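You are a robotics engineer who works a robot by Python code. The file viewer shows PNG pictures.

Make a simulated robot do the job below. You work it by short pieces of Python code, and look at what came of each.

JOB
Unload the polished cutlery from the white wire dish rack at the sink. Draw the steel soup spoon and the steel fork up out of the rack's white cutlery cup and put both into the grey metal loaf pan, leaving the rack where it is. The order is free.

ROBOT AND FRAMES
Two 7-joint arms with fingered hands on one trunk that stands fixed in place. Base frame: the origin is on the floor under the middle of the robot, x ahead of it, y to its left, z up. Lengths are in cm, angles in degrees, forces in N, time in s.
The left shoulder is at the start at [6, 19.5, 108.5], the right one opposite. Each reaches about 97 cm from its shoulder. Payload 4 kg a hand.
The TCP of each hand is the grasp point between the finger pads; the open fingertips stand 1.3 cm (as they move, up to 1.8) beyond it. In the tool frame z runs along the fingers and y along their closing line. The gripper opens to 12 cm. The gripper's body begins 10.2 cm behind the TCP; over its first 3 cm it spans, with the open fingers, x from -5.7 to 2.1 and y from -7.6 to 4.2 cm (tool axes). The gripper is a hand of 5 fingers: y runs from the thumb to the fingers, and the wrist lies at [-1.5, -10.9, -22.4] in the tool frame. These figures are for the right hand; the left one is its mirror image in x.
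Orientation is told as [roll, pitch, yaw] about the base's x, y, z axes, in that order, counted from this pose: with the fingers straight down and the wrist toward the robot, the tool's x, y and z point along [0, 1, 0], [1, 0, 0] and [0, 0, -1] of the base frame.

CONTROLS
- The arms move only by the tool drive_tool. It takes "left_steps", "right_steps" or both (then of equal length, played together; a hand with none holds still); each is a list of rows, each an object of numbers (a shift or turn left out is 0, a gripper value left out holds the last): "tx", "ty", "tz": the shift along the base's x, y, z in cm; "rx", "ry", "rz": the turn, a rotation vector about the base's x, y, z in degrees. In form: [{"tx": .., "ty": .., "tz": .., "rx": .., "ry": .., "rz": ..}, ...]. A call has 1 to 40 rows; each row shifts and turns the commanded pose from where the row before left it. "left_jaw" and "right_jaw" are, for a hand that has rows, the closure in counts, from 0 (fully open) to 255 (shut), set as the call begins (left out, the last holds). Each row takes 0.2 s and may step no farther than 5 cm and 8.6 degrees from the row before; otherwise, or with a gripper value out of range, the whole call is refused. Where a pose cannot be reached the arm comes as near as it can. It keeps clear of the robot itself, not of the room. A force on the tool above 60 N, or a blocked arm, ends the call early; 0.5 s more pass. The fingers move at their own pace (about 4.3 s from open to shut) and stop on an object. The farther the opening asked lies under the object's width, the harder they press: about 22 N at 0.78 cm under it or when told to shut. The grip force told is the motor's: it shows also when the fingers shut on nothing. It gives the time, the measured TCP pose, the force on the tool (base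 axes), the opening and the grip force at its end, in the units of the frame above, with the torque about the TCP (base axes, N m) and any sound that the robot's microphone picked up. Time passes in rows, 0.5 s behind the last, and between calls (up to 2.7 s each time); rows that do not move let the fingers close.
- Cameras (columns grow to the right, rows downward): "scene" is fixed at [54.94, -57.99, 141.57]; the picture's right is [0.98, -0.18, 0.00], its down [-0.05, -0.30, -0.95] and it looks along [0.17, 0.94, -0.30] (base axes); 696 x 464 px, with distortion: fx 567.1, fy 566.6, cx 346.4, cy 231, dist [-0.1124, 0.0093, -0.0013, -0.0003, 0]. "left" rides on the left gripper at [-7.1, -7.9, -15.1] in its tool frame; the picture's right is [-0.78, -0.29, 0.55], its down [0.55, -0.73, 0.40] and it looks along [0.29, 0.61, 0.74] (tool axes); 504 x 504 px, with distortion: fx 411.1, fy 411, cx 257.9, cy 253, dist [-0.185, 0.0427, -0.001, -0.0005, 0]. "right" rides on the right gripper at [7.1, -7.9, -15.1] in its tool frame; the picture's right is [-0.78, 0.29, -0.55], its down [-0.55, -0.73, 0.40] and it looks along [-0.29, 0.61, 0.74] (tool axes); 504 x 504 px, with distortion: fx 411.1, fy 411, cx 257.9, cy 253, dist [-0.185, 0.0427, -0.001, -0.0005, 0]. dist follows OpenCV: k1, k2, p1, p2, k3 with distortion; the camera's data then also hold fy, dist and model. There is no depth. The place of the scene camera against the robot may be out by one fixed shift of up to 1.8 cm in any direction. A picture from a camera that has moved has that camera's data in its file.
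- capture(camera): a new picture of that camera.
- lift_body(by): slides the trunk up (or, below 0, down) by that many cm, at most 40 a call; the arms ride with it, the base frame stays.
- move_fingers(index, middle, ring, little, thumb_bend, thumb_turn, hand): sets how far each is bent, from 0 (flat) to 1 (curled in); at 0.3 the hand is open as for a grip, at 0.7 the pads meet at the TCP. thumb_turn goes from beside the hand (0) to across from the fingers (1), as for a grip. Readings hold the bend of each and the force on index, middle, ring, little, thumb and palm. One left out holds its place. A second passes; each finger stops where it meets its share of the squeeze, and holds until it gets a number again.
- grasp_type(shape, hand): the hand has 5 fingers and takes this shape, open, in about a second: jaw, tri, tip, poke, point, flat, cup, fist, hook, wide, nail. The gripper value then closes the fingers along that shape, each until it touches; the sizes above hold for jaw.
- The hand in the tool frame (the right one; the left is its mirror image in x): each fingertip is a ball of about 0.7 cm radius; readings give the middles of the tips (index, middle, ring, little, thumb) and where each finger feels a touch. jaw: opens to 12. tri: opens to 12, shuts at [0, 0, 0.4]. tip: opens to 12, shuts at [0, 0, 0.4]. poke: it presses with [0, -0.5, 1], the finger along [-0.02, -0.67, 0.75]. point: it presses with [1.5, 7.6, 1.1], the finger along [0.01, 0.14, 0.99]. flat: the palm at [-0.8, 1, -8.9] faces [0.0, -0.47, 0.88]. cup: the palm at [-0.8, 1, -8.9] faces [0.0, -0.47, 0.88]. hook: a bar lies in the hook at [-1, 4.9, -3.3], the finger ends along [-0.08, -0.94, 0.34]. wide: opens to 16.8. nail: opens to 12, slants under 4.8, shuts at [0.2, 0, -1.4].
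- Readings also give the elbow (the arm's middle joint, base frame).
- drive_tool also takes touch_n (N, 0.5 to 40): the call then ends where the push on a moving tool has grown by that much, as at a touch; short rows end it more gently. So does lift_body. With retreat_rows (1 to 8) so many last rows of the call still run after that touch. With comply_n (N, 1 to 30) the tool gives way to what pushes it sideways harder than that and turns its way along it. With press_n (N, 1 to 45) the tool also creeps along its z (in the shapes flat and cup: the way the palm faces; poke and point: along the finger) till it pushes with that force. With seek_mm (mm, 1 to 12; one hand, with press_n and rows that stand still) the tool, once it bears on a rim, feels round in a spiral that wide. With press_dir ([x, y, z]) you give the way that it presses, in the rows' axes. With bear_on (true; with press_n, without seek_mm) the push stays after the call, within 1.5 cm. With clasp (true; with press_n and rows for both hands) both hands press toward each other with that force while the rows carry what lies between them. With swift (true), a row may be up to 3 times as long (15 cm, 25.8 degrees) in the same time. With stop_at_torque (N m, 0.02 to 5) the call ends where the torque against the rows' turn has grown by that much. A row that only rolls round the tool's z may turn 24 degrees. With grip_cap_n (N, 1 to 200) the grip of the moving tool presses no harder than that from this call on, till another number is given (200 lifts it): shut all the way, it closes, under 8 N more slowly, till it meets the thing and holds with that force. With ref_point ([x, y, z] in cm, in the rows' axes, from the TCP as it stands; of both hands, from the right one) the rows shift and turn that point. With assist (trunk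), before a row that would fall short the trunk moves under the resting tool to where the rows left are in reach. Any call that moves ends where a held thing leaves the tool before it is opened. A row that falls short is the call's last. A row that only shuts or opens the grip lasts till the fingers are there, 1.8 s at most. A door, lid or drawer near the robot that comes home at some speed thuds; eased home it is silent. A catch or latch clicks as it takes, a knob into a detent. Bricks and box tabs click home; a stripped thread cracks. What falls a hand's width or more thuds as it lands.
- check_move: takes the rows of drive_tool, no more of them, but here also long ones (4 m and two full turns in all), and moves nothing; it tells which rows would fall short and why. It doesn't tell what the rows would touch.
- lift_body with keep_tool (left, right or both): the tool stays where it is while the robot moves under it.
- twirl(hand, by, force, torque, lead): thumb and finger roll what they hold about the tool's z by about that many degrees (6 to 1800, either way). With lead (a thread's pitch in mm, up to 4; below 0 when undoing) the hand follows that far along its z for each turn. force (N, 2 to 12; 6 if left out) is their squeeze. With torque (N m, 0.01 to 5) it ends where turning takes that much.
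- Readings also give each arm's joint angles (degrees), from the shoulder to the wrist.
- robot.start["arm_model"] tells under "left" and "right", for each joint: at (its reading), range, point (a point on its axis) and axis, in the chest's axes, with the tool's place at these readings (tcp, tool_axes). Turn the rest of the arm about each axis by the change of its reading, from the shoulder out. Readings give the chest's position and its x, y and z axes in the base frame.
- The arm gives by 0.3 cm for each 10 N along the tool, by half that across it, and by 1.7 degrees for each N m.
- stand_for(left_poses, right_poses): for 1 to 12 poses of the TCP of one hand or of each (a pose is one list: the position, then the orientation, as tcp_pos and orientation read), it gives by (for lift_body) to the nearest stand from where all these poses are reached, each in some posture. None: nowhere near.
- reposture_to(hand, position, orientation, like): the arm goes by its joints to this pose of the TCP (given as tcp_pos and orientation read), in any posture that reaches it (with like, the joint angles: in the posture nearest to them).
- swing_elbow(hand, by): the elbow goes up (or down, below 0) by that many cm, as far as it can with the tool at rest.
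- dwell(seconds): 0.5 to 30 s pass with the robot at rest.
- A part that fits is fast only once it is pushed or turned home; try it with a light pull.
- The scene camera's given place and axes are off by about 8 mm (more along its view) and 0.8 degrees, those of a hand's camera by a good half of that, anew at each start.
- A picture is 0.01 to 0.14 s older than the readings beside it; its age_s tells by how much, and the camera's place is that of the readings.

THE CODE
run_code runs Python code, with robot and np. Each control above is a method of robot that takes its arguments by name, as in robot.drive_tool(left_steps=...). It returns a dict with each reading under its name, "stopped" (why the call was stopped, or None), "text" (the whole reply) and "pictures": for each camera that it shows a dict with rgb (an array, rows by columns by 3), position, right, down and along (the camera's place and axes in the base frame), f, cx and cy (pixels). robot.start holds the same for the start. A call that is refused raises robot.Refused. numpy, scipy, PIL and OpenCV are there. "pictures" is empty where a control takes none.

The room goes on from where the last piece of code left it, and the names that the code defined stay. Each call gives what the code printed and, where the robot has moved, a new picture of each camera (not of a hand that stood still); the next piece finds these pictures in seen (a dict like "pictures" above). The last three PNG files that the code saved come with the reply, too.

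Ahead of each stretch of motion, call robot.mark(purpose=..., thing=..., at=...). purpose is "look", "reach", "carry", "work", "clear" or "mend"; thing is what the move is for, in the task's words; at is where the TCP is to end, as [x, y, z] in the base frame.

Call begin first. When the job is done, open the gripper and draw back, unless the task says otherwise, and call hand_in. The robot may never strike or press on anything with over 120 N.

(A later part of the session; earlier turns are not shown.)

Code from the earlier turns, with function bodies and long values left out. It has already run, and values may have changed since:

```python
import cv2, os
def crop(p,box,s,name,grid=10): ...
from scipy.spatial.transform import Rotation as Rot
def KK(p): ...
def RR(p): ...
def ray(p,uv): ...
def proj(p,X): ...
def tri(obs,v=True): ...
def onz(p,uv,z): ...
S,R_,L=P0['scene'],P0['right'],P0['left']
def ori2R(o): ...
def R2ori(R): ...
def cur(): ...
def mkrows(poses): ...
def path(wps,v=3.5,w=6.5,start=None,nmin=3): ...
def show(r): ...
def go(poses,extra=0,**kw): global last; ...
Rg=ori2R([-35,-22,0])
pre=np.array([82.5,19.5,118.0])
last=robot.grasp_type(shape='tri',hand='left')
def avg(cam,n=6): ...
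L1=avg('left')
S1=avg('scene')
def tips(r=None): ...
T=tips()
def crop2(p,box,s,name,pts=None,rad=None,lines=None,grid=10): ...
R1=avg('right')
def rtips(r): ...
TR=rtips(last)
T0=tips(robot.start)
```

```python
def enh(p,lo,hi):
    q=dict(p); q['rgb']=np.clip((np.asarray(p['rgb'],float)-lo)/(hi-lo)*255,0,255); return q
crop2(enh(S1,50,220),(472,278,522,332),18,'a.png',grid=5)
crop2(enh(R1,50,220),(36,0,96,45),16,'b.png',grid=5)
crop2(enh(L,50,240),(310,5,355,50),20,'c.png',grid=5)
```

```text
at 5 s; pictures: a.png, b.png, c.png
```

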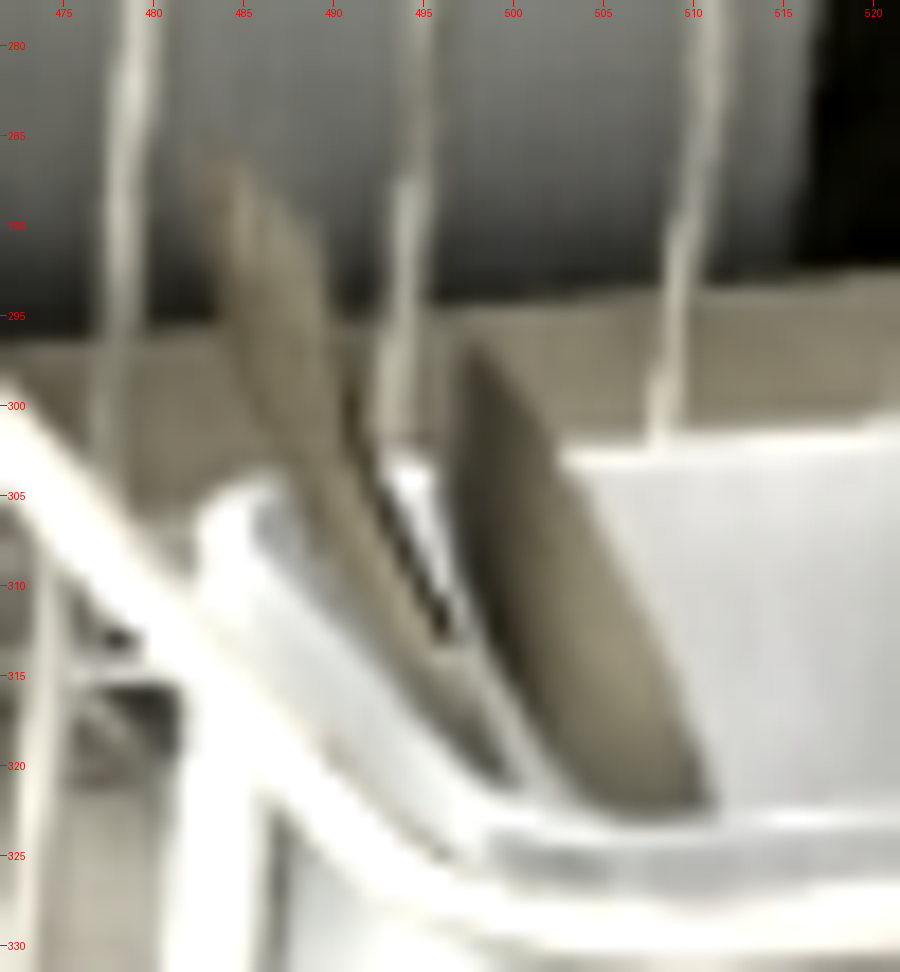

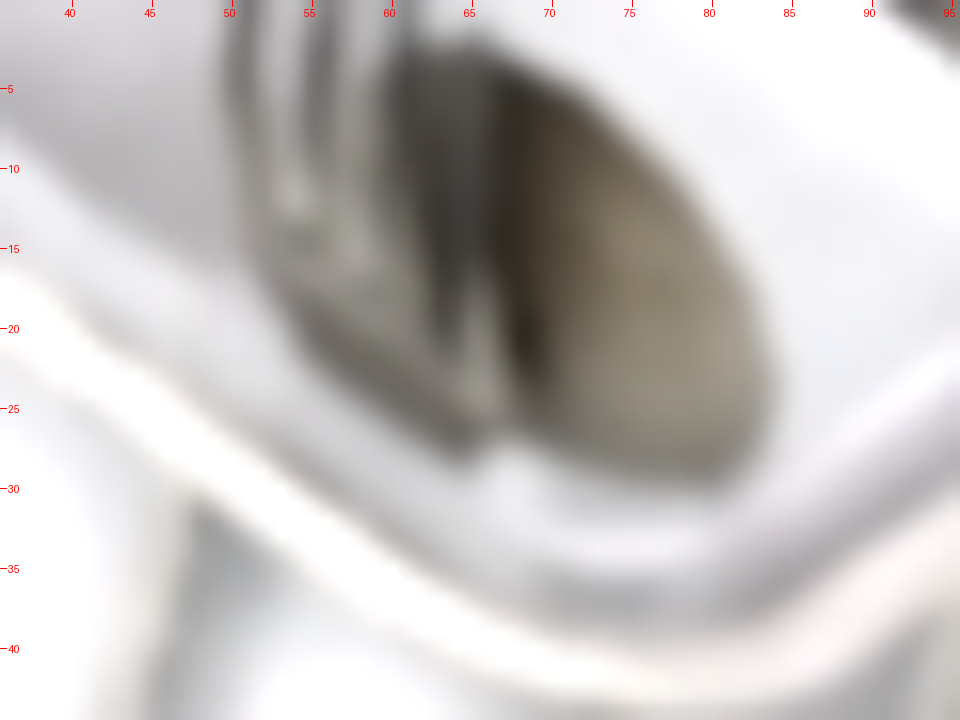

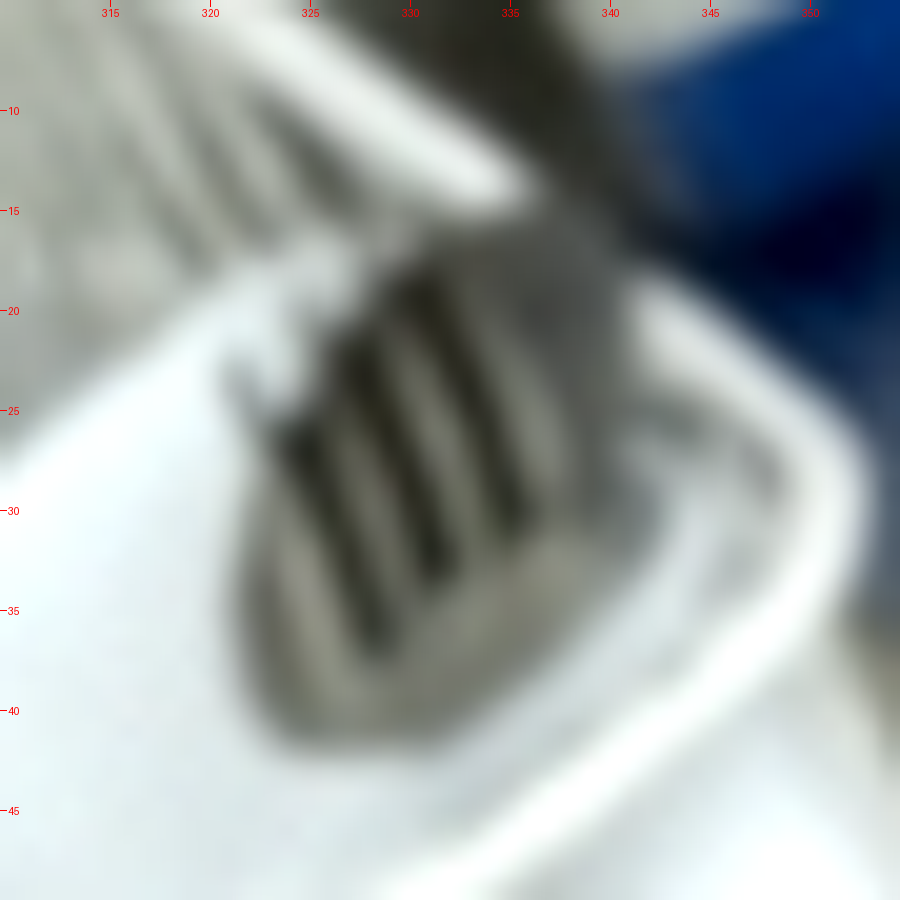

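```python
from scipy.optimize import least_squares
for p,k in((S,'s'),(S1,'s'),(L,'l'),(L1,'l'),(R_,'r'),(R1,'r')): p['k']=k
def corr(p,c):
    q=dict(p); i={'s':0,'l':6,'r':12}[p['k']]; M=RR(p)
    q['position']=np.array(p['position'])+M.T@c[i:i+3]
    M=Rot.from_rotvec(c[i+3:i+6],degrees=True).as_matrix()@M
    q['right'],q['down'],q['along']=M; return q
known=[(S1,TR[4],(215,287.5),2),(S1,TR[2],(398,287.5),2),(S1,TR[1],(391,286),2),(S1,TR[3],(404.5,271.5),2),
 (S,T0[4],(110,168),1),(S,T0[0],(202.5,167),1),(S1,T[0],(464.5,217),1),(S1,T[1],(462.5,219.5),1),(S1,T[4],(425,235),1),
 (L1,T[0],(261,279.5),3),(L1,T[1],(235,298),3),(L1,T[4],(290,405),4),(L,T0[0],(238,234),3),
 (R1,TR[0],(275,231),3),(R1,TR[1],(299.5,249),3),(R1,TR[2],(328,261),3),(R1,TR[4],(190,497),4)]
feat={'t1':[(L,(320.7,21.8),1),(L1,(389,348.5),1),(S1,(482.5,286),1.5)],
 't2':[(L,(324,18.3),1),(L1,(396,346),1)],
 't3':[(L,(327.5,15.5),1),(L1,(403.5,344),1)],
 't4':[(L,(330.5,13),2),(L1,(411,342),1),(S1,(487,289),2)],
 'rackc':[(S1,(497,327),3),(R1,(76,42),3),(L,(351,29),2),(L1,(409,381),3)],
 'cupFL':[(S1,(484,306),1.5),(R1,(30,3),2),(L,(310,57),1.5),(L1,(326,392),2)],
 'cupBL':[(S1,(527,302.5),2),(L,(295.5,42),1.5),(L1,(297.5,341),2)],
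 'cupBR':[(S1,(544.5,319.5),1.5),(R1,(104.5,14),2),(L1,(362,322.5),2)],
 'panA':[(S,(335.5,349.5),1.5),(L,(365,199),1.5)],'panB':[(S,(405.5,347.5),1.5),(L,(342,147),1.5)],'panC':[(S,(331,294),1.5),(L,(234,270),1.5)],
 'panIn':[(S,(382,325),1.5),(L,(252,236),1.5)],
 'sink':[(S,(378,456),1),(L,(474,139),1.5),(R1,(0,236),2)],
 'rackFL':[(S,(428,254),1.5),(L,(186,162),2)],'rackFB':[(S,(572,243),1.5),(L,(164,81),2)],
 'loop':[(S,(610,207),1.5),(L1,(278,135),3)],
 'blue':[(R1,(229,105),3),(L1,(419,288),3)],'soap':[(R1,(270,137),3),(L1,(467,275),3)],
 'dish':[(S,(351,426),1.5),(L,(450,171),1.5)]}
def BA(v=True):
    names=list(feat); X0=np.array([tri([(p,uv) for p,uv,_ in feat[n]],False) for n in names])
    sig=np.r_[[1.2]*3,[.6]*3,[.3]*3,[.35]*3,[.3]*3,[.35]*3]
    def res(x):
        c=x[:18]; X=x[18:].reshape(-1,3); r=[c/sig]; cache={}
        def cp(p):
            if id(p) not in cache: cache[id(p)]=corr(p,c)
            return cache[id(p)]
        for p,Y,uv,s in known: r.append((proj(cp(p),Y)[0]-uv)/s)
        for n,Y in zip(names,X):
            for p,uv,s in feat[n]: r.append((proj(cp(p),Y)[0]-uv)/s)
        return np.concatenate(r)
    o=least_squares(res,np.r_[np.zeros(18),X0.ravel()],loss='soft_l1',diff_step=None,max_nfev=30)
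    c=o.x[:18]; X=dict(zip(names,o.x[18:].reshape(-1,3)))
    if v:
        print(c.reshape(3,6))
        print([(proj(corr(p,c),Y)[0]-uv).round(1).tolist() for p,Y,uv,s in known])
        for n in names: print(n,X[n],[(proj(corr(p,c),X[n])[0]-uv).round(1).tolist() for p,uv,s in feat[n]])
    return c,X
C,FX=BA()
cS,cL0,cL1,cR=[corr(p,C) for p in(S1,L,L1,R1)]
print('slot roots')
tri([(cL0,(328.7,37.5)),(cL1,(378.5,372.5)),(cR,(54,13.5))])
tri([(cL0,(332,34)),(cL1,(387,370))])
tri([(cL0,(335.5,31.5)),(cL1,(396,365)),(cR,(63.5,22)),(cS,(496.3,313))])
print('spoon tip');tri([(cS,(497.5,296.3)),(cR,(63,2)),(cL0,(336,15)),(cL1,(406,340))])
```

```text
[[-1.08 -0.46  0.09 -0.26  0.12  0.41]
 [ 0.19  0.18 -0.5  -0.38 -0.03  0.22]
 [ 0.04  0.1   0.19  0.53  0.26  0.38]]
[[-0.1, -2.2], [-0.6, 0.5], [-0.3, 0.3], [0.7, 0.7], [-0.4, 0.2], [0.4, 0.5], [0.4, -0.2], [-0.3, -0.2], [-0.5, -0.3], [0.5, 0.2], [-2.1, 0.2], [0.5, 1.8], [2.9, 1.0], [0.0, 0.0], [0.4, 0.2], [0.2, -0.3], [2.0, -1.4]]
t1 [ 85.58  10.44 111.69] [[0.1, -0.6], [-0.1, 0.5], [0.9, -1.0]]
t2 [ 85.63   9.87 111.7 ] [[-0.0, 0.2], [0.0, -0.1]]
t3 [ 85.62   9.3  111.68] [[-0.0, 0.6], [0.1, -0.2]]
t4 [ 85.46   8.84 111.8 ] [[-0.2, 0.8], [0.1, -0.0], [0.3, -0.2]]
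rackc [ 86.91   7.25 106.57] [[1.4, 0.5], [-3.0, 0.6], [-0.6, 2.8], [2.1, -4.8]]
cupFL [ 87.72  14.06 106.86] [[0.5, -1.2], [0.3, 1.0], [0.1, -0.8], [-0.5, 1.2]]
cupBL [ 94.41  13.91 106.55] [[-1.2, 1.2], [0.5, -1.2], [-1.1, -0.1]]
cupBR [ 94.12   7.78 106.87] [[-0.3, 0.0], [0.1, 0.8], [-0.4, -0.6]]
panA [66.29 19.81 98.35] [[0.3, -0.3], [0.2, 0.2]]
panB [76.95 18.25 98.33] [[-0.8, 1.0], [-0.8, -0.8]]
panC [68.89 41.03 98.55] [[0.7, -0.8], [0.6, 0.5]]
panIn [78.44 38.94 92.05] [[0.0, -0.1], [0.0, 0.0]]
sink [69.09  1.94 91.82] [[0.2, 0.1], [0.5, -0.3], [-1.4, -0.4]]
rackFL [ 87.21  39.45 106.1 ] [[0.2, -0.4], [0.6, 0.5]]
rackFB [117.61  39.33 106.4 ] [[-0.3, 0.9], [-1.4, -1.2]]
loop [104.5   11.03 122.  ] [[-0.1, 0.3], [-0.2, -0.8]]
blue [111.97 -12.05  93.92] [[0.2, -0.2], [0.0, 0.2]]
soap [112.1  -21.58  93.71] [[-0.4, 0.4], [-0.1, -0.5]]
dish [66.48  7.91 92.57] [[-0.4, 0.3], [-0.4, -0.4]]
slot roots
[ 86.78  10.39 108.34] [[-0.5, -1.5], [-1.1, 0.7], [-0.7, 1.5]]
[ 86.67   9.73 108.38] [[0.1, -0.7], [-0.7, 1.1]]
[ 87.07   8.93 108.11] [[0.7, -1.1], [-3.3, 2.0], [1.4, 1.1], [-0.8, -0.9]]
spoon tip
[ 86.41   8.55 110.91] [[-3.5, -1.2], [7.0, 5.0], [-4.1, 0.3], [-0.3, 2.3]]
at 5 s; pictures: none, as the robot has not moved
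```

```python
sil={'S':(S1,[(497.5,296.2),(500.5,299.5),(503.5,303.5),(506.5,309),(509,315),(511,321),(496.5,303),(497,308),(498.7,313.5),(501,318.5),(503,321.5)]),
 'R':(R1,[(62,2),(65.5,2),(72,5),(78,11),(82,17),(84,24),(82,29),(67,25.5),(59.3,5)]),
 'L0':(L,[(321.2,35),(321.7,30),(322.5,40),(324,25),(326.3,21),(330,17),(337,14.5),(340,18),(341,23)]),
 'L1':(L1,[(353.8,371.5),(357,366),(363,360.5),(371,354.5),(379,350),(388,345.7),(398,341),(406,339.5)])}
def bowl(x):
    c=x[:3]; Rm=Rot.from_euler('zxy',x[3:6],degrees=True).as_matrix(); a,b,d,e=x[6:10]
    t=np.linspace(0,2*np.pi,49); out=[]
    for r in (1,.85,.65,.4,.1):
        out.append(np.c_[np.full_like(t,d*(1-r*r)),b*r*np.sin(t)*(1-e*r*np.cos(t)),a*r*np.cos(t)]@Rm.T+c)
    return out
def fitbowl(x0):
    cams={k:corr(p,C) for k,(p,_) in sil.items()}
    def res(x):
        Pn=np.vstack(bowl(x)); r=[(x[6]-3.0)/.3,(x[7]-2)/.25,(abs(x[8])-.7)/.2,(x[9]-.15)/.1]
        for i,(k,(p,pts)) in enumerate(sil.items()):
            h=cv2.convexHull(((proj(cams[k],Pn)+x[10+2*i:12+2*i]-pts[0])).astype(np.float32))
            r+=[cv2.pointPolygonTest(h,(float(u-pts[0][0]),float(v-pts[0][1])),True)/.6 for u,v in pts]
        return np.r_[r,x[10:]/1.0]
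    def jac(x):
        return np.array([(res(x+h)-res(x-h))/(2*h.max()) for h in np.diag([.01]*3+[.2]*3+[.01]*4+[.05]*(len(x)-10))]).T
    return least_squares(res,np.r_[x0,np.zeros(2*len(sil))],jac=jac,loss='soft_l1',max_nfev=60)
outs=[]
for d in(.7,-.7):
    for yaw in(-20,0,25):
        o=fitbowl([88.3,9.5,108,yaw,15,-20,3,2,d,.15]); outs.append(o); print(round(o.cost,1),o.x)
ob=min(outs,key=lambda o:o.cost); Bw=bowl(ob.x); print(Bw[0][::4])
crop2(enh(cS,50,220),(472,278,522,332),14,'a.png',lines=Bw[:3],pts=[FX['t1'],FX['t4']])
crop2(enh(cR,50,220),(36,0,96,45),12,'b.png',lines=Bw[:3])
crop2(enh(cL1,50,220),(330,320,430,400),9,'c.png',lines=Bw[:3])
```

```text
13.3 [ 88.4    9.28 107.97   3.06  15.73 -26.7    3.03   1.84   0.51   0.08
  -0.38   0.26   0.71  -1.15   0.31   0.02  -0.04   0.28]
13.3 [ 88.4    9.27 107.97   2.87  15.95 -26.55   3.01   1.84   0.5    0.09
  -0.37   0.28   0.73  -1.2    0.29   0.01  -0.03   0.28]
13.3 [ 88.41   9.29 107.94   3.2   15.66 -26.72   3.06   1.85   0.51   0.08
  -0.38   0.24   0.73  -1.15   0.32   0.04  -0.03   0.28]
5.0 [ 88.53   9.17 107.95  -0.28  14.82 -28.38   3.02   1.77  -0.83   0.03
   0.19   0.26   0.3   -1.47   0.06   0.35   0.25   0.28]
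5.0 [ 88.53   9.17 107.95  -0.28  14.82 -28.38   3.02   1.77  -0.83   0.03
   0.19   0.26   0.3   -1.47   0.06   0.35   0.25   0.28]
5.0 [ 88.53   9.17 107.95  -0.28  14.82 -28.38   3.02   1.77  -0.83   0.03
   0.19   0.26   0.3   -1.47   0.06   0.35   0.25   0.28]
[[ 87.14   8.4  110.51]
 [ 87.23   9.34 110.37]
 [ 87.66  10.25 109.58]
 [ 88.32  10.89 108.35]
 [ 89.04  11.06 107.02]
 [ 89.62  10.72 105.93]
 [ 89.92   9.94 105.38]
 [ 89.84   8.96 105.52]
 [ 89.41   8.05 106.31]
 [ 88.74   7.45 107.54]
 [ 88.01   7.32 108.89]
 [ 87.43   7.67 109.97]
 [ 87.14   8.4  110.51]]
at 5 s; pictures: a.png, b.png, c.png
```

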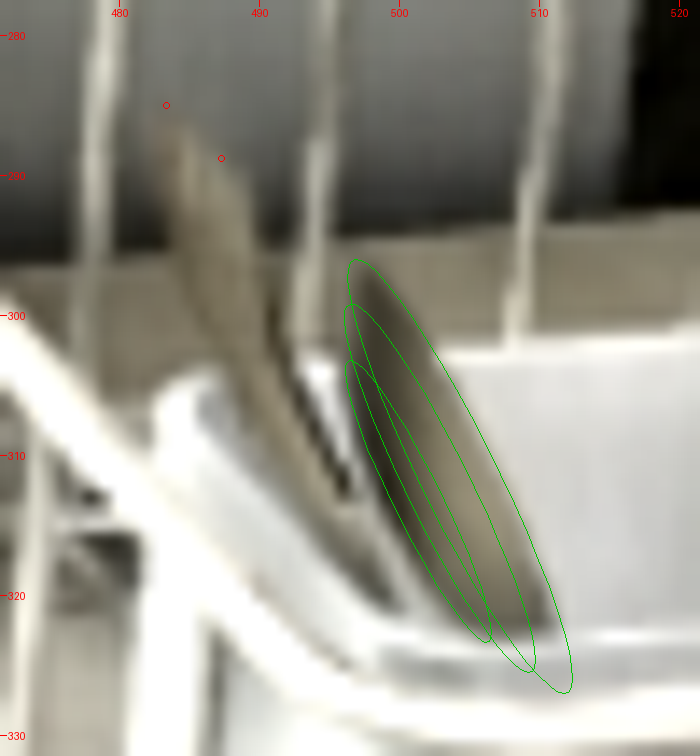

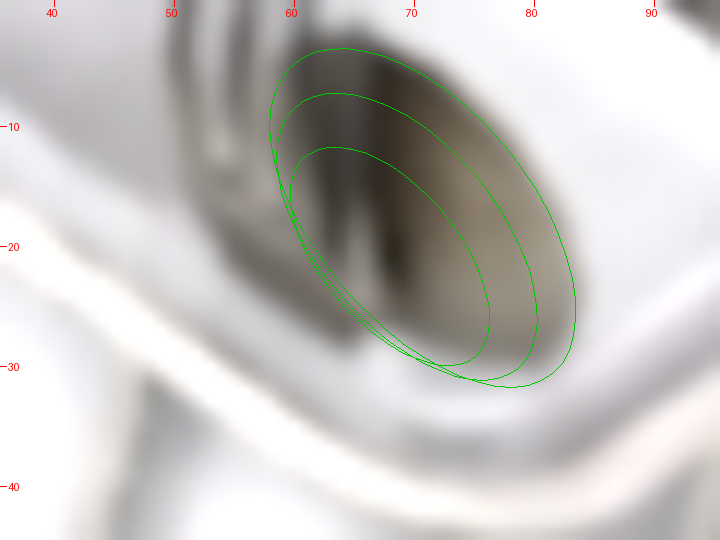

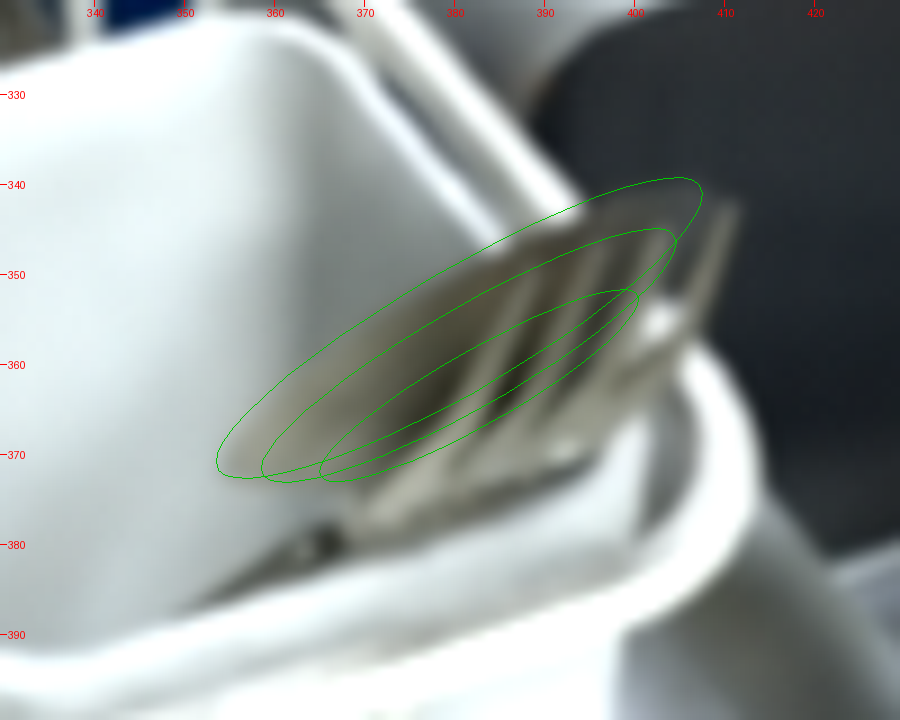

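```python
def ony(p,uv,y):
    o,d=ray(p,uv);return o+d*(y-o[1])/d[1]
for uv,y in [((487.3,289),8.8),((489.5,295),8.75),((492.3,303),8.7),((496.5,312),8.65)]: print(ony(cS,uv,y))
for uv,y in [((389,348.5),10.45),((385.5,357),10.53),((381,366),10.62),((375,373),10.7)]: print(ony(cL1,uv,y))
Rg=ori2R([-32,-17,0])
up=np.array([-np.sin(np.radians(16)),-0.03,np.cos(np.radians(16))])
tipc=np.array([85.6,9.62,111.7])
Gp=tipc-1.3*up            # pinch centre
G=Gp-0.43*Rg[:,2]; print(G)
robot.mark(purpose='reach',thing='steel fork',at=G.round(1).tolist())
go(path([(G+3.0*up-0.6*Rg[:,2],Rg)],v=2.0),left_jaw=200)
L2=avg('left'); S2=avg('scene'); L2['k']='l'; S2['k']='s'; T2=tips(); print(T2)
cL2,cS2=corr(L2,C),corr(S2,C)
tl=[np.array([FX[k],FX[k]-3*up]) for k in('t1','t2','t3','t4')]
crop2(cL2,(220,270,380,430),6,'a.png',T2,0.7,lines=tl)
crop2(cS2,(450,245,530,335),11,'b.png',T2,0.7,lines=tl)
```

```text
[ 85.44   8.8  111.79]
[ 85.83   8.75 110.89]
[ 86.34   8.7  109.67]
[ 87.08   8.65 108.26]
[ 85.56  10.45 111.75]
[ 85.75  10.53 110.87]
[ 86.05  10.62 109.81]
[ 86.61  10.7  108.65]
[ 85.85   9.89 110.8 ]
stopped None
  clock 7.6
  left_tcp_pos [84.72, 10.14, 114.23]
  left_orientation [-31.9, -17.1, -0.3]
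  left_ft_force [0.3, -0.5, 0.6]
  left_moment [0.01, 0.0, 0.01]
  left_width 2.55
  left_gripper_force 0.1
  left_shape tri
  left_bend [0.61, 0.61, 0.95, 0.96, 0.61, 1.0]
  left_finger forces [0.1, 0.0, 0.1, 0.0, 0.0, 0.0]
  left_fingertips [[-0.94, 2.09, 0.5], [0.85, 1.99, 0.5], [2.48, -1.03, -6.59], [3.74, -1.18, -7.36], [-0.01, -2.09, 0.33]]
  left_joint angles [-2.5, 43.3, 12.6, 56.9, -1.7, 26.7, 4.5]
  left_elbow [32.69, 25.79, 131.04]
  chest position [0.2, -0.03, 108.5]
[[ 86.69   9.07 114.91]
 [ 86.88  10.59 113.98]
 [ 82.51  15.74 118.02]
 [ 82.37  17.22 117.97]
 [ 82.8    9.97 113.35]]
at 8 s; pictures: scene, left, a.png, b.png
```

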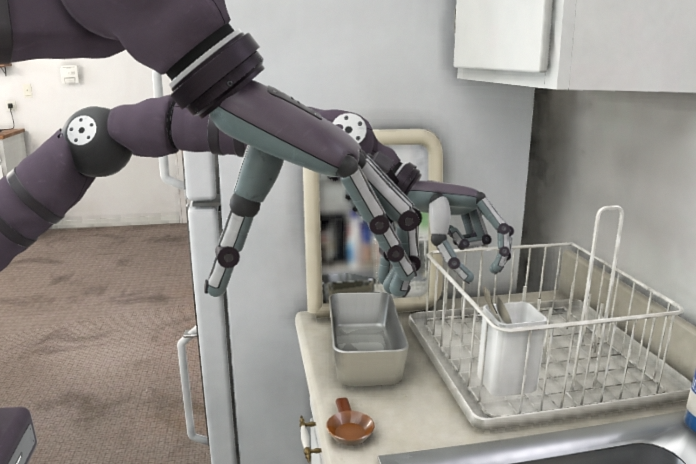

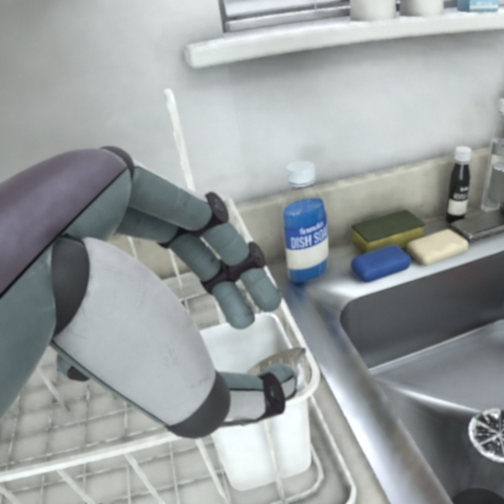

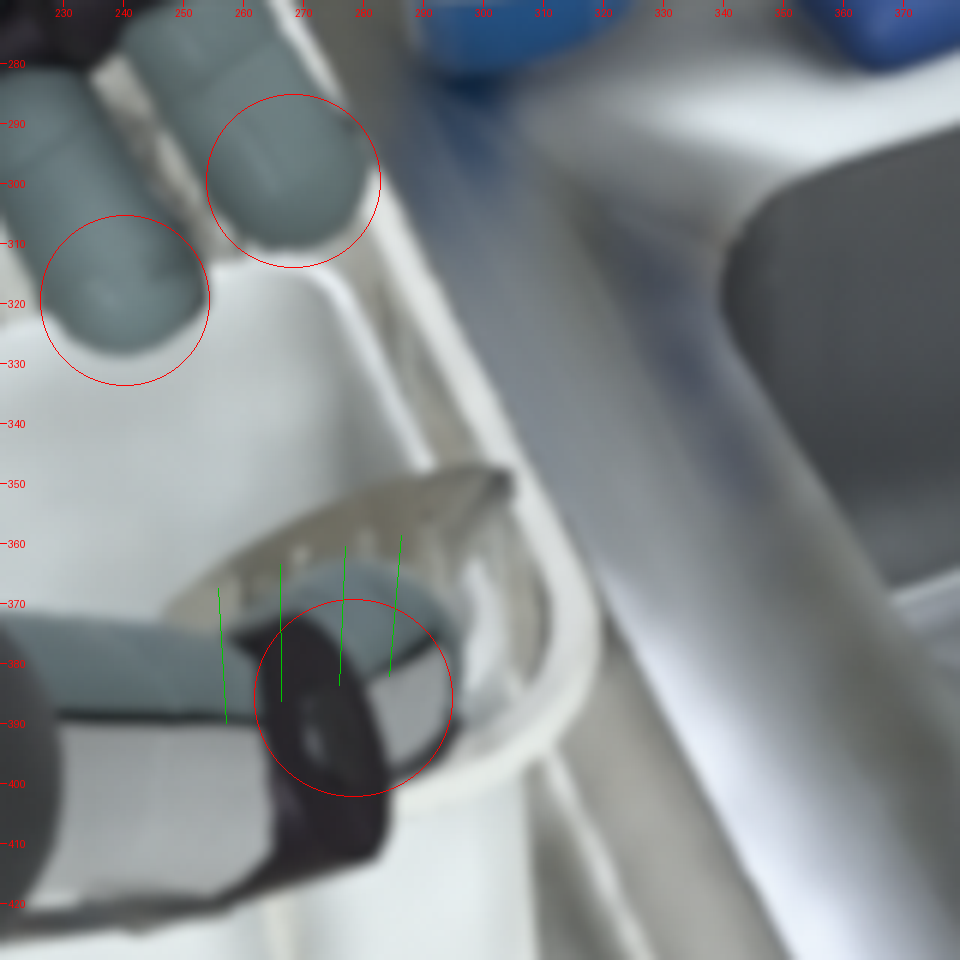

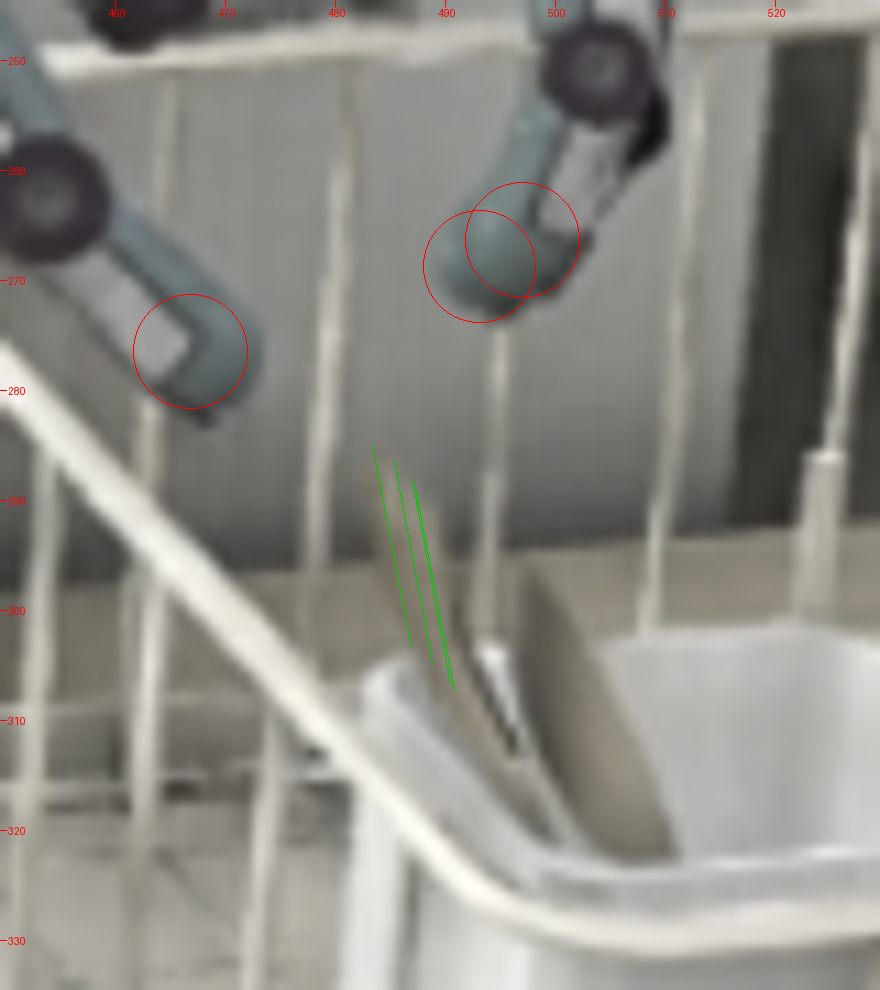

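```python
for k,uv in zip(('t1','t2','t3','t4'),[(257.7,365),(269.5,360.5),(280.5,357.5),(291.5,354.5)]): feat[k].append((L2,uv,1.2))
feat['cupBR'].append((L2,(273,314),2)); feat['blue'].append((L2,(382,259),3)); feat['soap'].append((L2,(439,243),3))
known+=[(S2,T2[4],(468,276.5),1),(S2,T2[0],(497.5,267),1),(S2,T2[1],(494,268.8),1),(L2,T2[0],(267,297),2),(L2,T2[1],(239.5,315.5),2),(L2,T2[4],(279,381),3)]
C,FX=BA()
cS2,cL2=corr(S2,C),corr(L2,C)
print(ony(cS2,(482.5,286),FX['t1'][1]),ony(cS2,(487.5,289),FX['t4'][1]))
```

```text
[[-1.04 -0.5   0.12 -0.22  0.18  0.37]
 [ 0.08  0.28 -0.59 -0.45 -0.38  0.44]
 [ 0.    0.08  0.2   0.62  0.12  0.43]]
[[-0.1, -1.9], [-0.6, 0.7], [-0.2, 0.5], [0.7, 0.9], [-0.2, 0.3], [0.6, 0.5], [0.7, -0.4], [0.0, -0.3], [-0.1, -0.4], [0.1, -1.2], [-2.5, -1.4], [0.0, -0.5], [2.5, -0.1], [-0.2, -0.2], [0.1, 0.1], [-0.1, -0.5], [2.0, -1.3], [-0.8, -0.2], [-0.1, -0.8], [-0.5, -0.2], [1.0, 1.1], [0.4, 2.5], [-1.1, 2.7]]
t1 [ 85.56  10.32 111.66] [[0.2, -0.1], [-0.1, -0.4], [1.4, -0.6], [-0.0, 0.8]]
t2 [ 85.75   9.65 111.54] [[0.6, 0.6], [0.0, -1.1], [-0.2, 0.5]]
t3 [ 85.76   9.06 111.51] [[0.7, 1.0], [0.1, -1.3], [-0.3, 0.5]]
t4 [ 85.61   8.53 111.62] [[0.9, 0.9], [0.7, -1.4], [2.5, 1.7], [-1.0, 1.1]]
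rackc [ 86.8    7.12 106.61] [[1.5, 0.7], [-3.2, 0.5], [-0.7, 3.2], [2.3, -5.4]]
cupFL [ 87.63  13.93 106.86] [[0.6, -0.9], [-0.1, 0.9], [0.0, -0.4], [-0.2, 0.7]]
cupBL [ 94.27  13.79 106.57] [[-1.3, 1.3], [0.4, -0.9], [-0.9, -0.3]]
cupBR [ 93.95   7.52 106.97] [[-0.1, 0.1], [0.6, 0.9], [1.4, -1.4], [-2.4, 0.8]]
panA [66.16 19.6  98.42] [[0.1, -0.1], [0.1, 0.1]]
panB [76.81 18.04 98.42] [[-0.9, 1.1], [-1.0, -0.9]]
panC [68.72 40.79 98.56] [[0.4, -0.4], [0.3, 0.3]]
panIn [78.23 38.65 92.11] [[-0.2, 0.3], [-0.2, -0.2]]
sink [68.97  1.71 92.02] [[0.1, 0.1], [0.1, -0.4], [-1.2, 0.1]]
rackFL [ 87.05  39.27 106.08] [[0.1, -0.2], [0.2, 0.2]]
rackFB [117.38  39.13 106.38] [[-0.3, 1.1], [-1.7, -1.5]]
loop [104.4   10.98 121.99] [[-0.1, 0.3], [-0.2, -0.7]]
blue [111.41 -12.3   94.45] [[1.0, -0.2], [1.6, -0.8], [-1.7, 1.5]]
soap [111.39 -21.68  94.37] [[0.4, 0.2], [1.5, -1.3], [-1.6, 1.3]]
dish [66.34  7.66 92.73] [[-0.7, 0.5], [-0.6, -0.6]]
[ 85.35  10.32 111.59] [ 85.29   8.53 111.89]
at 8 s; pictures: none, as the robot has not moved
```

```python
Rg=ori2R([-32,-18,0])
up=np.array([-np.sin(np.radians(18)),-0.04,np.cos(np.radians(18))])
tipc=np.array([85.55,9.47,111.63])
Gp=tipc-1.35*up
G=Gp-0.43*Rg[:,2]; print(G)
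robot.mark(purpose='reach',thing='steel fork',at=G.round(1).tolist())
go(path([(G,Rg)],v=1.0),touch_n=4)
L3=avg('left',4); S3=avg('scene',4); L3['k']='l'; S3['k']='s'; T3=tips(); print(T3)
cL3,cS3=corr(L3,C),corr(S3,C)
crop2(cL3,(210,270,330,410),7,'a.png',T3,0.7)
crop2(cS3,(460,265,530,335),13,'b.png',T3,0.7)
```

```text
[ 85.85   9.75 110.69]
stopped None
  clock 9.8
  left_tcp_pos [85.81, 9.93, 110.71]
  left_orientation [-32.1, -17.8, 0.3]
  left_ft_force [0.1, -0.2, 0.0]
  left_moment [0.0, -0.01, -0.03]
  left_width 2.55
  left_gripper_force 0.0
  left_shape tri
  left_bend [0.61, 0.61, 0.95, 0.96, 0.61, 1.0]
  left_finger forces [0.0, 0.1, 0.0, 0.0, 0.1, 0.0]
  left_fingertips [[-0.94, 2.09, 0.5], [0.85, 1.99, 0.5], [2.48, -1.03, -6.59], [3.74, -1.18, -7.36], [-0.01, -2.09, 0.33]]
  left_joint angles [-1.2, 46.0, 13.4, 58.1, -1.0, 22.2, 2.5]
  left_elbow [34.01, 25.6, 129.51]
  chest position [0.21, -0.03, 108.5]
[[ 87.78   8.88 111.42]
 [ 87.97  10.4  110.48]
 [ 83.5   15.52 114.46]
 [ 83.35  17.   114.39]
 [ 83.9    9.74 109.81]]
at 10 s; pictures: scene, left, a.png, b.png
```

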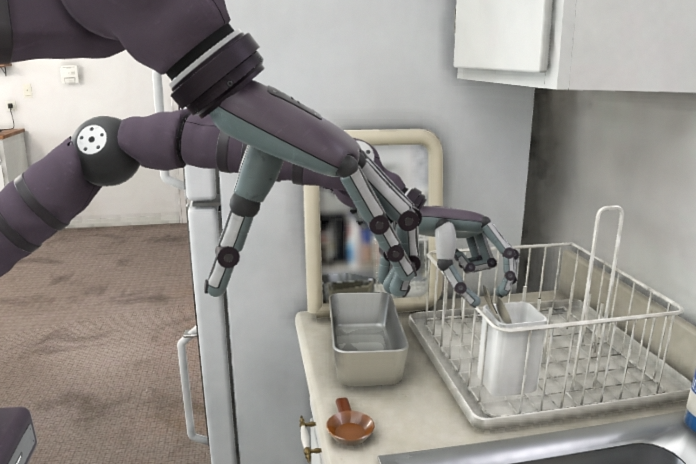

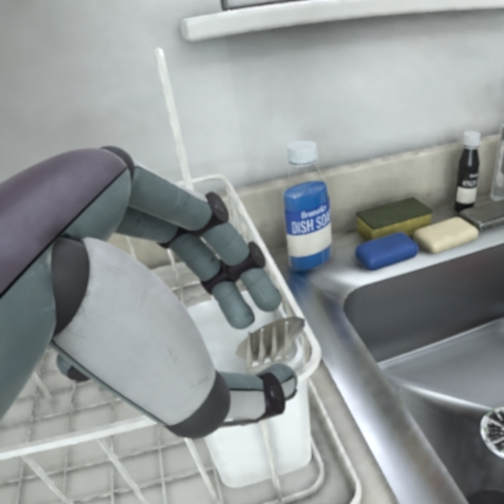

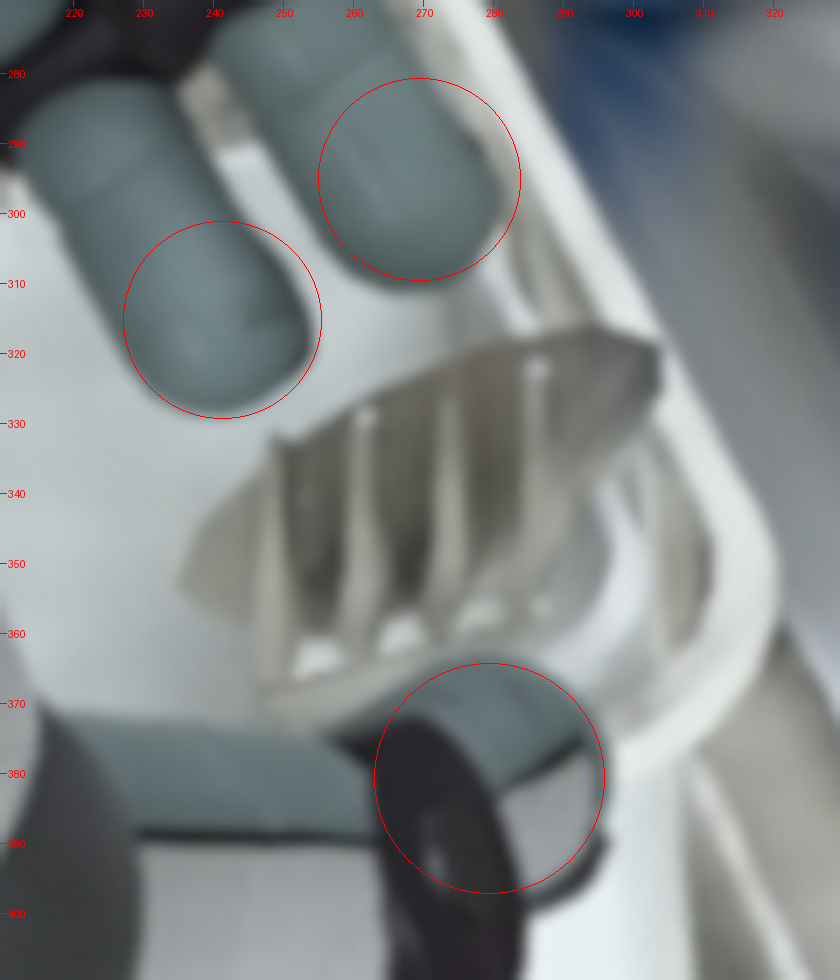

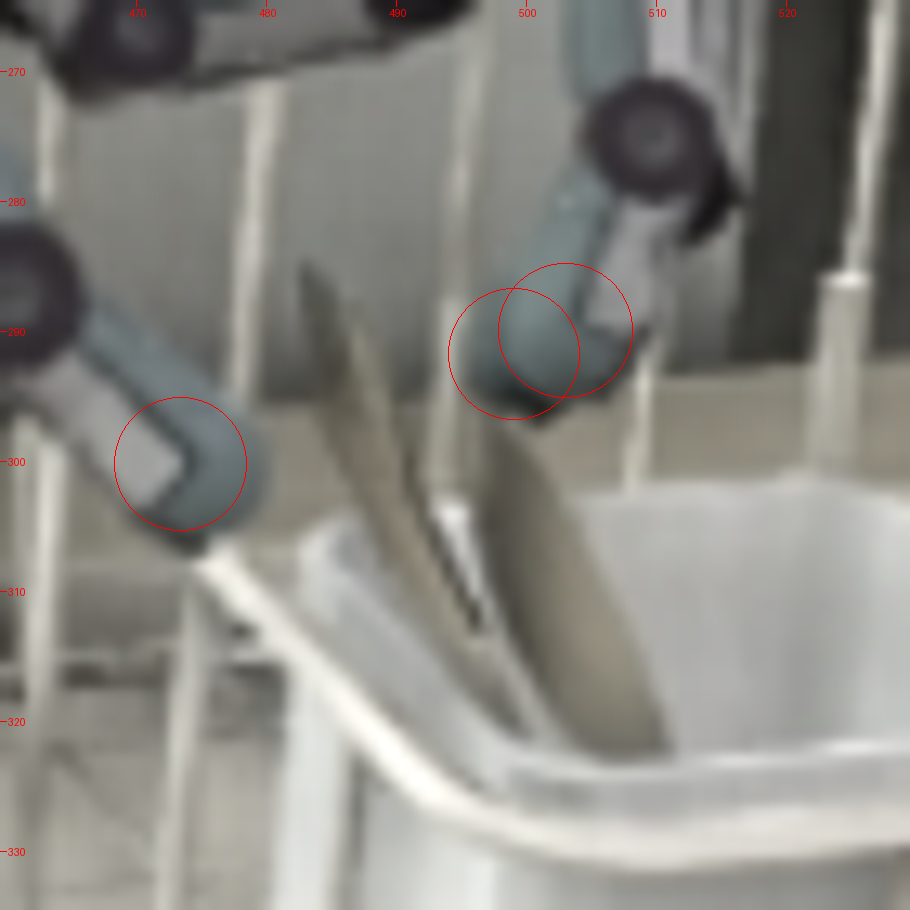

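```python
for k,uv in zip(('t1','t2','t3','t4'),[(248.7,332),(261.5,328),(273.8,325),(286,321.5)]): feat[k].append((L3,uv,1.0))
known+=[(S3,T3[4],(474.3,300.8),1),(S3,T3[0],(503.2,290.5),1),(S3,T3[1],(499.7,292),1)]
C,FX=BA(False)
p,Rm=cur(); Rf=ori2R([0,-18,0])
print('tine tips rel pinch centre (lateral, normal, down):')
pc=p+0.43*Rm[:,2]
for k in('t1','t2','t3','t4'): print(FX[k],(FX[k]-pc)@Rf)
print('tips',(T3[[0,1,4]]-pc)@Rf)
```

```text
tine tips rel pinch centre (lateral, normal, down):
[ 85.47  10.43 111.65] [ 0.73 -0.03 -1.36]
[ 85.58   9.82 111.58] [ 0.12  0.05 -1.27]
[ 85.56   9.25 111.57] [-0.45  0.03 -1.26]
[ 85.45   8.72 111.66] [-0.98 -0.05 -1.38]
tips [[-0.82  2.1  -0.43]
 [ 0.69  1.98  0.52]
 [ 0.03 -2.09 -0.1 ]]
at 10 s; pictures: none, as the robot has not moved
```

```python
robot.mark(purpose='reach',thing='steel fork',at=G.round(1).tolist())
last=robot.drive_tool(left_steps=[dict(tx=0.0)]*2,left_jaw=255); show(last); print(last['text'][:300])
L4=avg('left',3); S4=avg('scene',3); L4['k']='l'; S4['k']='s'; T4=tips(); print(T4)
crop2(corr(L4,C),(210,270,330,410),7,'a.png')
crop2(corr(S4,C),(460,265,530,335),13,'b.png')
```

```text
stopped None
  clock 15.2
  left_tcp_pos [85.95, 9.8, 110.9]
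  left_orientation [-32.2, -18.5, 0.4]
  left_ft_force [-1.4, 0.2, 4.0]
  left_mean force [-0.32, -0.2, 2.87]
  left_moment [-0.1, -0.27, 0.01]
  left_width 0.73
  left_gripper_force 22.5
  left_shape tri
  left_bend [0.69, 0.67, 1.0, 1.0, 0.68, 1.0]
  left_finger forces [12.1, 10.8, 0.0, 0.0, 19.1, 0.0]
  left_fingertips [[-0.76, 0.96, 0.38], [0.93, 1.26, 0.39], [2.39, -0.6, -7.78], [3.83, -0.65, -8.43], [-0.03, -1.01, 0.36]]
  left_touch [[-0.7, 0.59, 0.9], [1.11, 0.87, 1.03], None, None, [-0.05, -0.42, 0.2]]
  left_joint angles [-1.0, 45.8, 13.7, 58.3, -0.8, 21.7, 2.1]
  left_elbow [33.78, 25.72, 129.49]
  chest position [0.17, -0.04, 108.5]
clock: 15.2
left_tcp_pos: [85.95, 9.8, 110.9]
left_orientation: [-32.2, -18.5, 0.4]
left_ft_force: [-1.4, 0.2, 4.0]
left_mean force: [-0.32, -0.2, 2.87]
left_moment: [-0.1, -0.27, 0.01]
left_width: 0.73
left_gripper_force: 22.5
left_shape: tri
left_bend: [0.69, 0.67, 1.0, 1.0, 0.68, 1.0]
left_finger
[[ 86.84   8.96 111.28]
 [ 87.4   10.39 110.52]
 [ 83.65  15.95 115.75]
 [ 83.66  17.52 115.52]
 [ 85.09   9.58 110.31]]
at 16 s; pictures: scene, left, a.png, b.png
```

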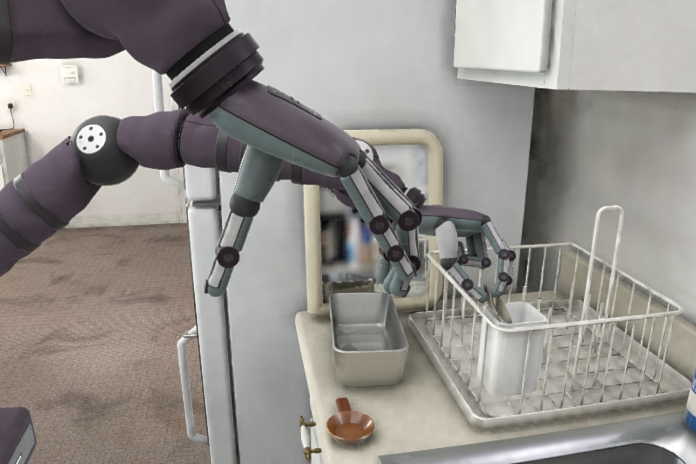

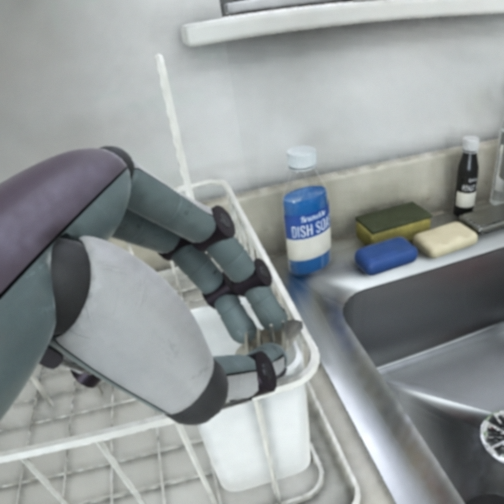

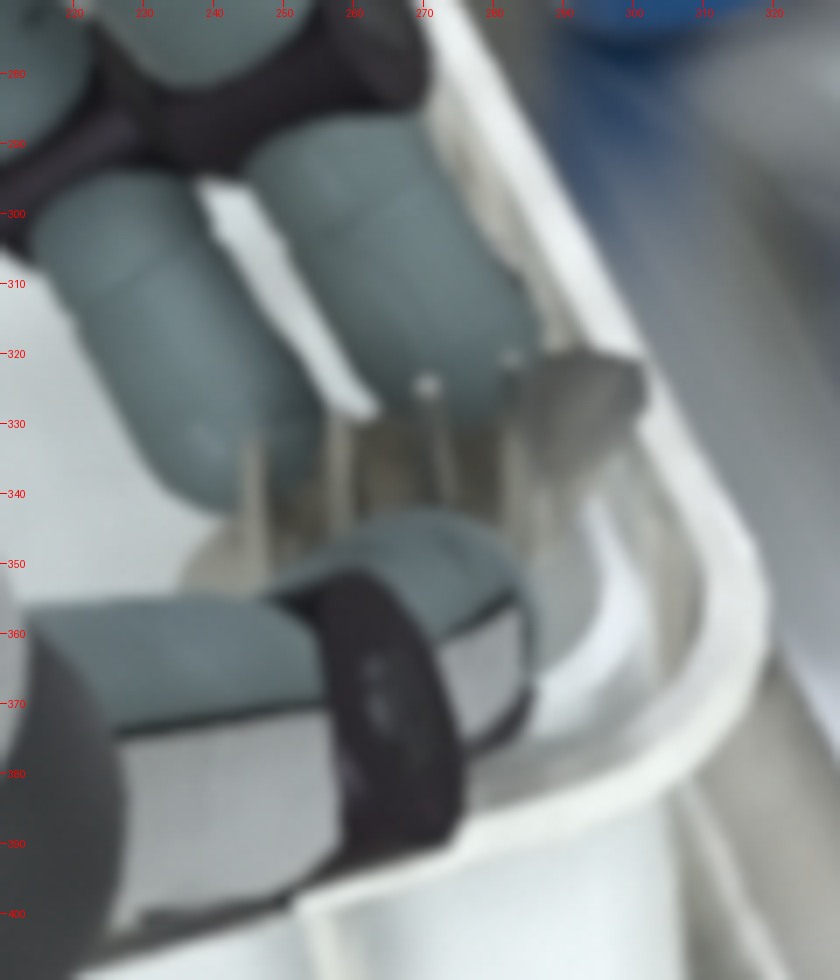

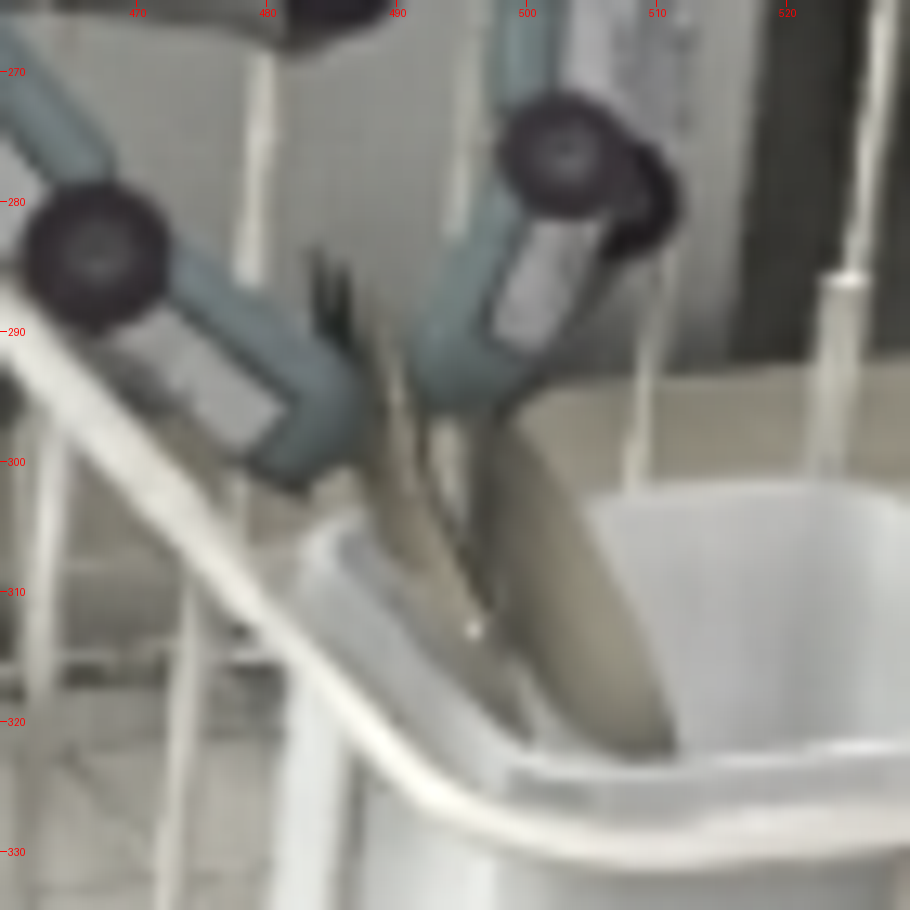

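```python
p,Rm=cur()
upd=np.array([-np.sin(np.radians(19)),-0.02,np.cos(np.radians(19))])
robot.mark(purpose='carry',thing='steel fork',at=(p+17*upd).round(1).tolist())
go(path([(p+2.0*upd,Rm)],v=0.4))
L5=avg('left',3); S5=avg('scene',3); L5['k']='l'; S5['k']='s'
crop2(corr(L5,C),(210,270,330,410),7,'a.png')
crop2(corr(S5,C),(455,255,535,335),12,'b.png')
```

```text
stopped None
  clock 17.9
  left_tcp_pos [85.27, 9.8, 112.57]
  left_orientation [-32.1, -18.0, 0.4]
  left_ft_force [1.9, 0.0, -0.6]
  left_moment [-0.04, -0.15, -0.01]
  left_width 0.7
  left_gripper_force 22.0
  left_shape tri
  left_bend [0.69, 0.67, 1.0, 1.0, 0.68, 1.0]
  left_finger forces [7.2, 11.1, 0.0, 0.0, 16.3, 0.1]
  left_fingertips [[-0.76, 0.96, 0.38], [1.08, 1.2, 0.44], [2.39, -0.6, -7.78], [3.83, -0.65, -8.43], [-0.05, -0.68, 0.16]]
  left_touch [[-0.56, 0.68, 1.03], [1.01, 0.8, 1.14], None, None, [-0.02, -0.22, 0.27]]
  left_joint angles [-2.2, 44.0, 12.6, 58.8, -1.1, 23.0, 3.6]
  left_elbow [32.98, 25.63, 130.55]
  chest position [0.22, -0.04, 108.5]
at 18 s; pictures: scene, left, a.png, b.png
```

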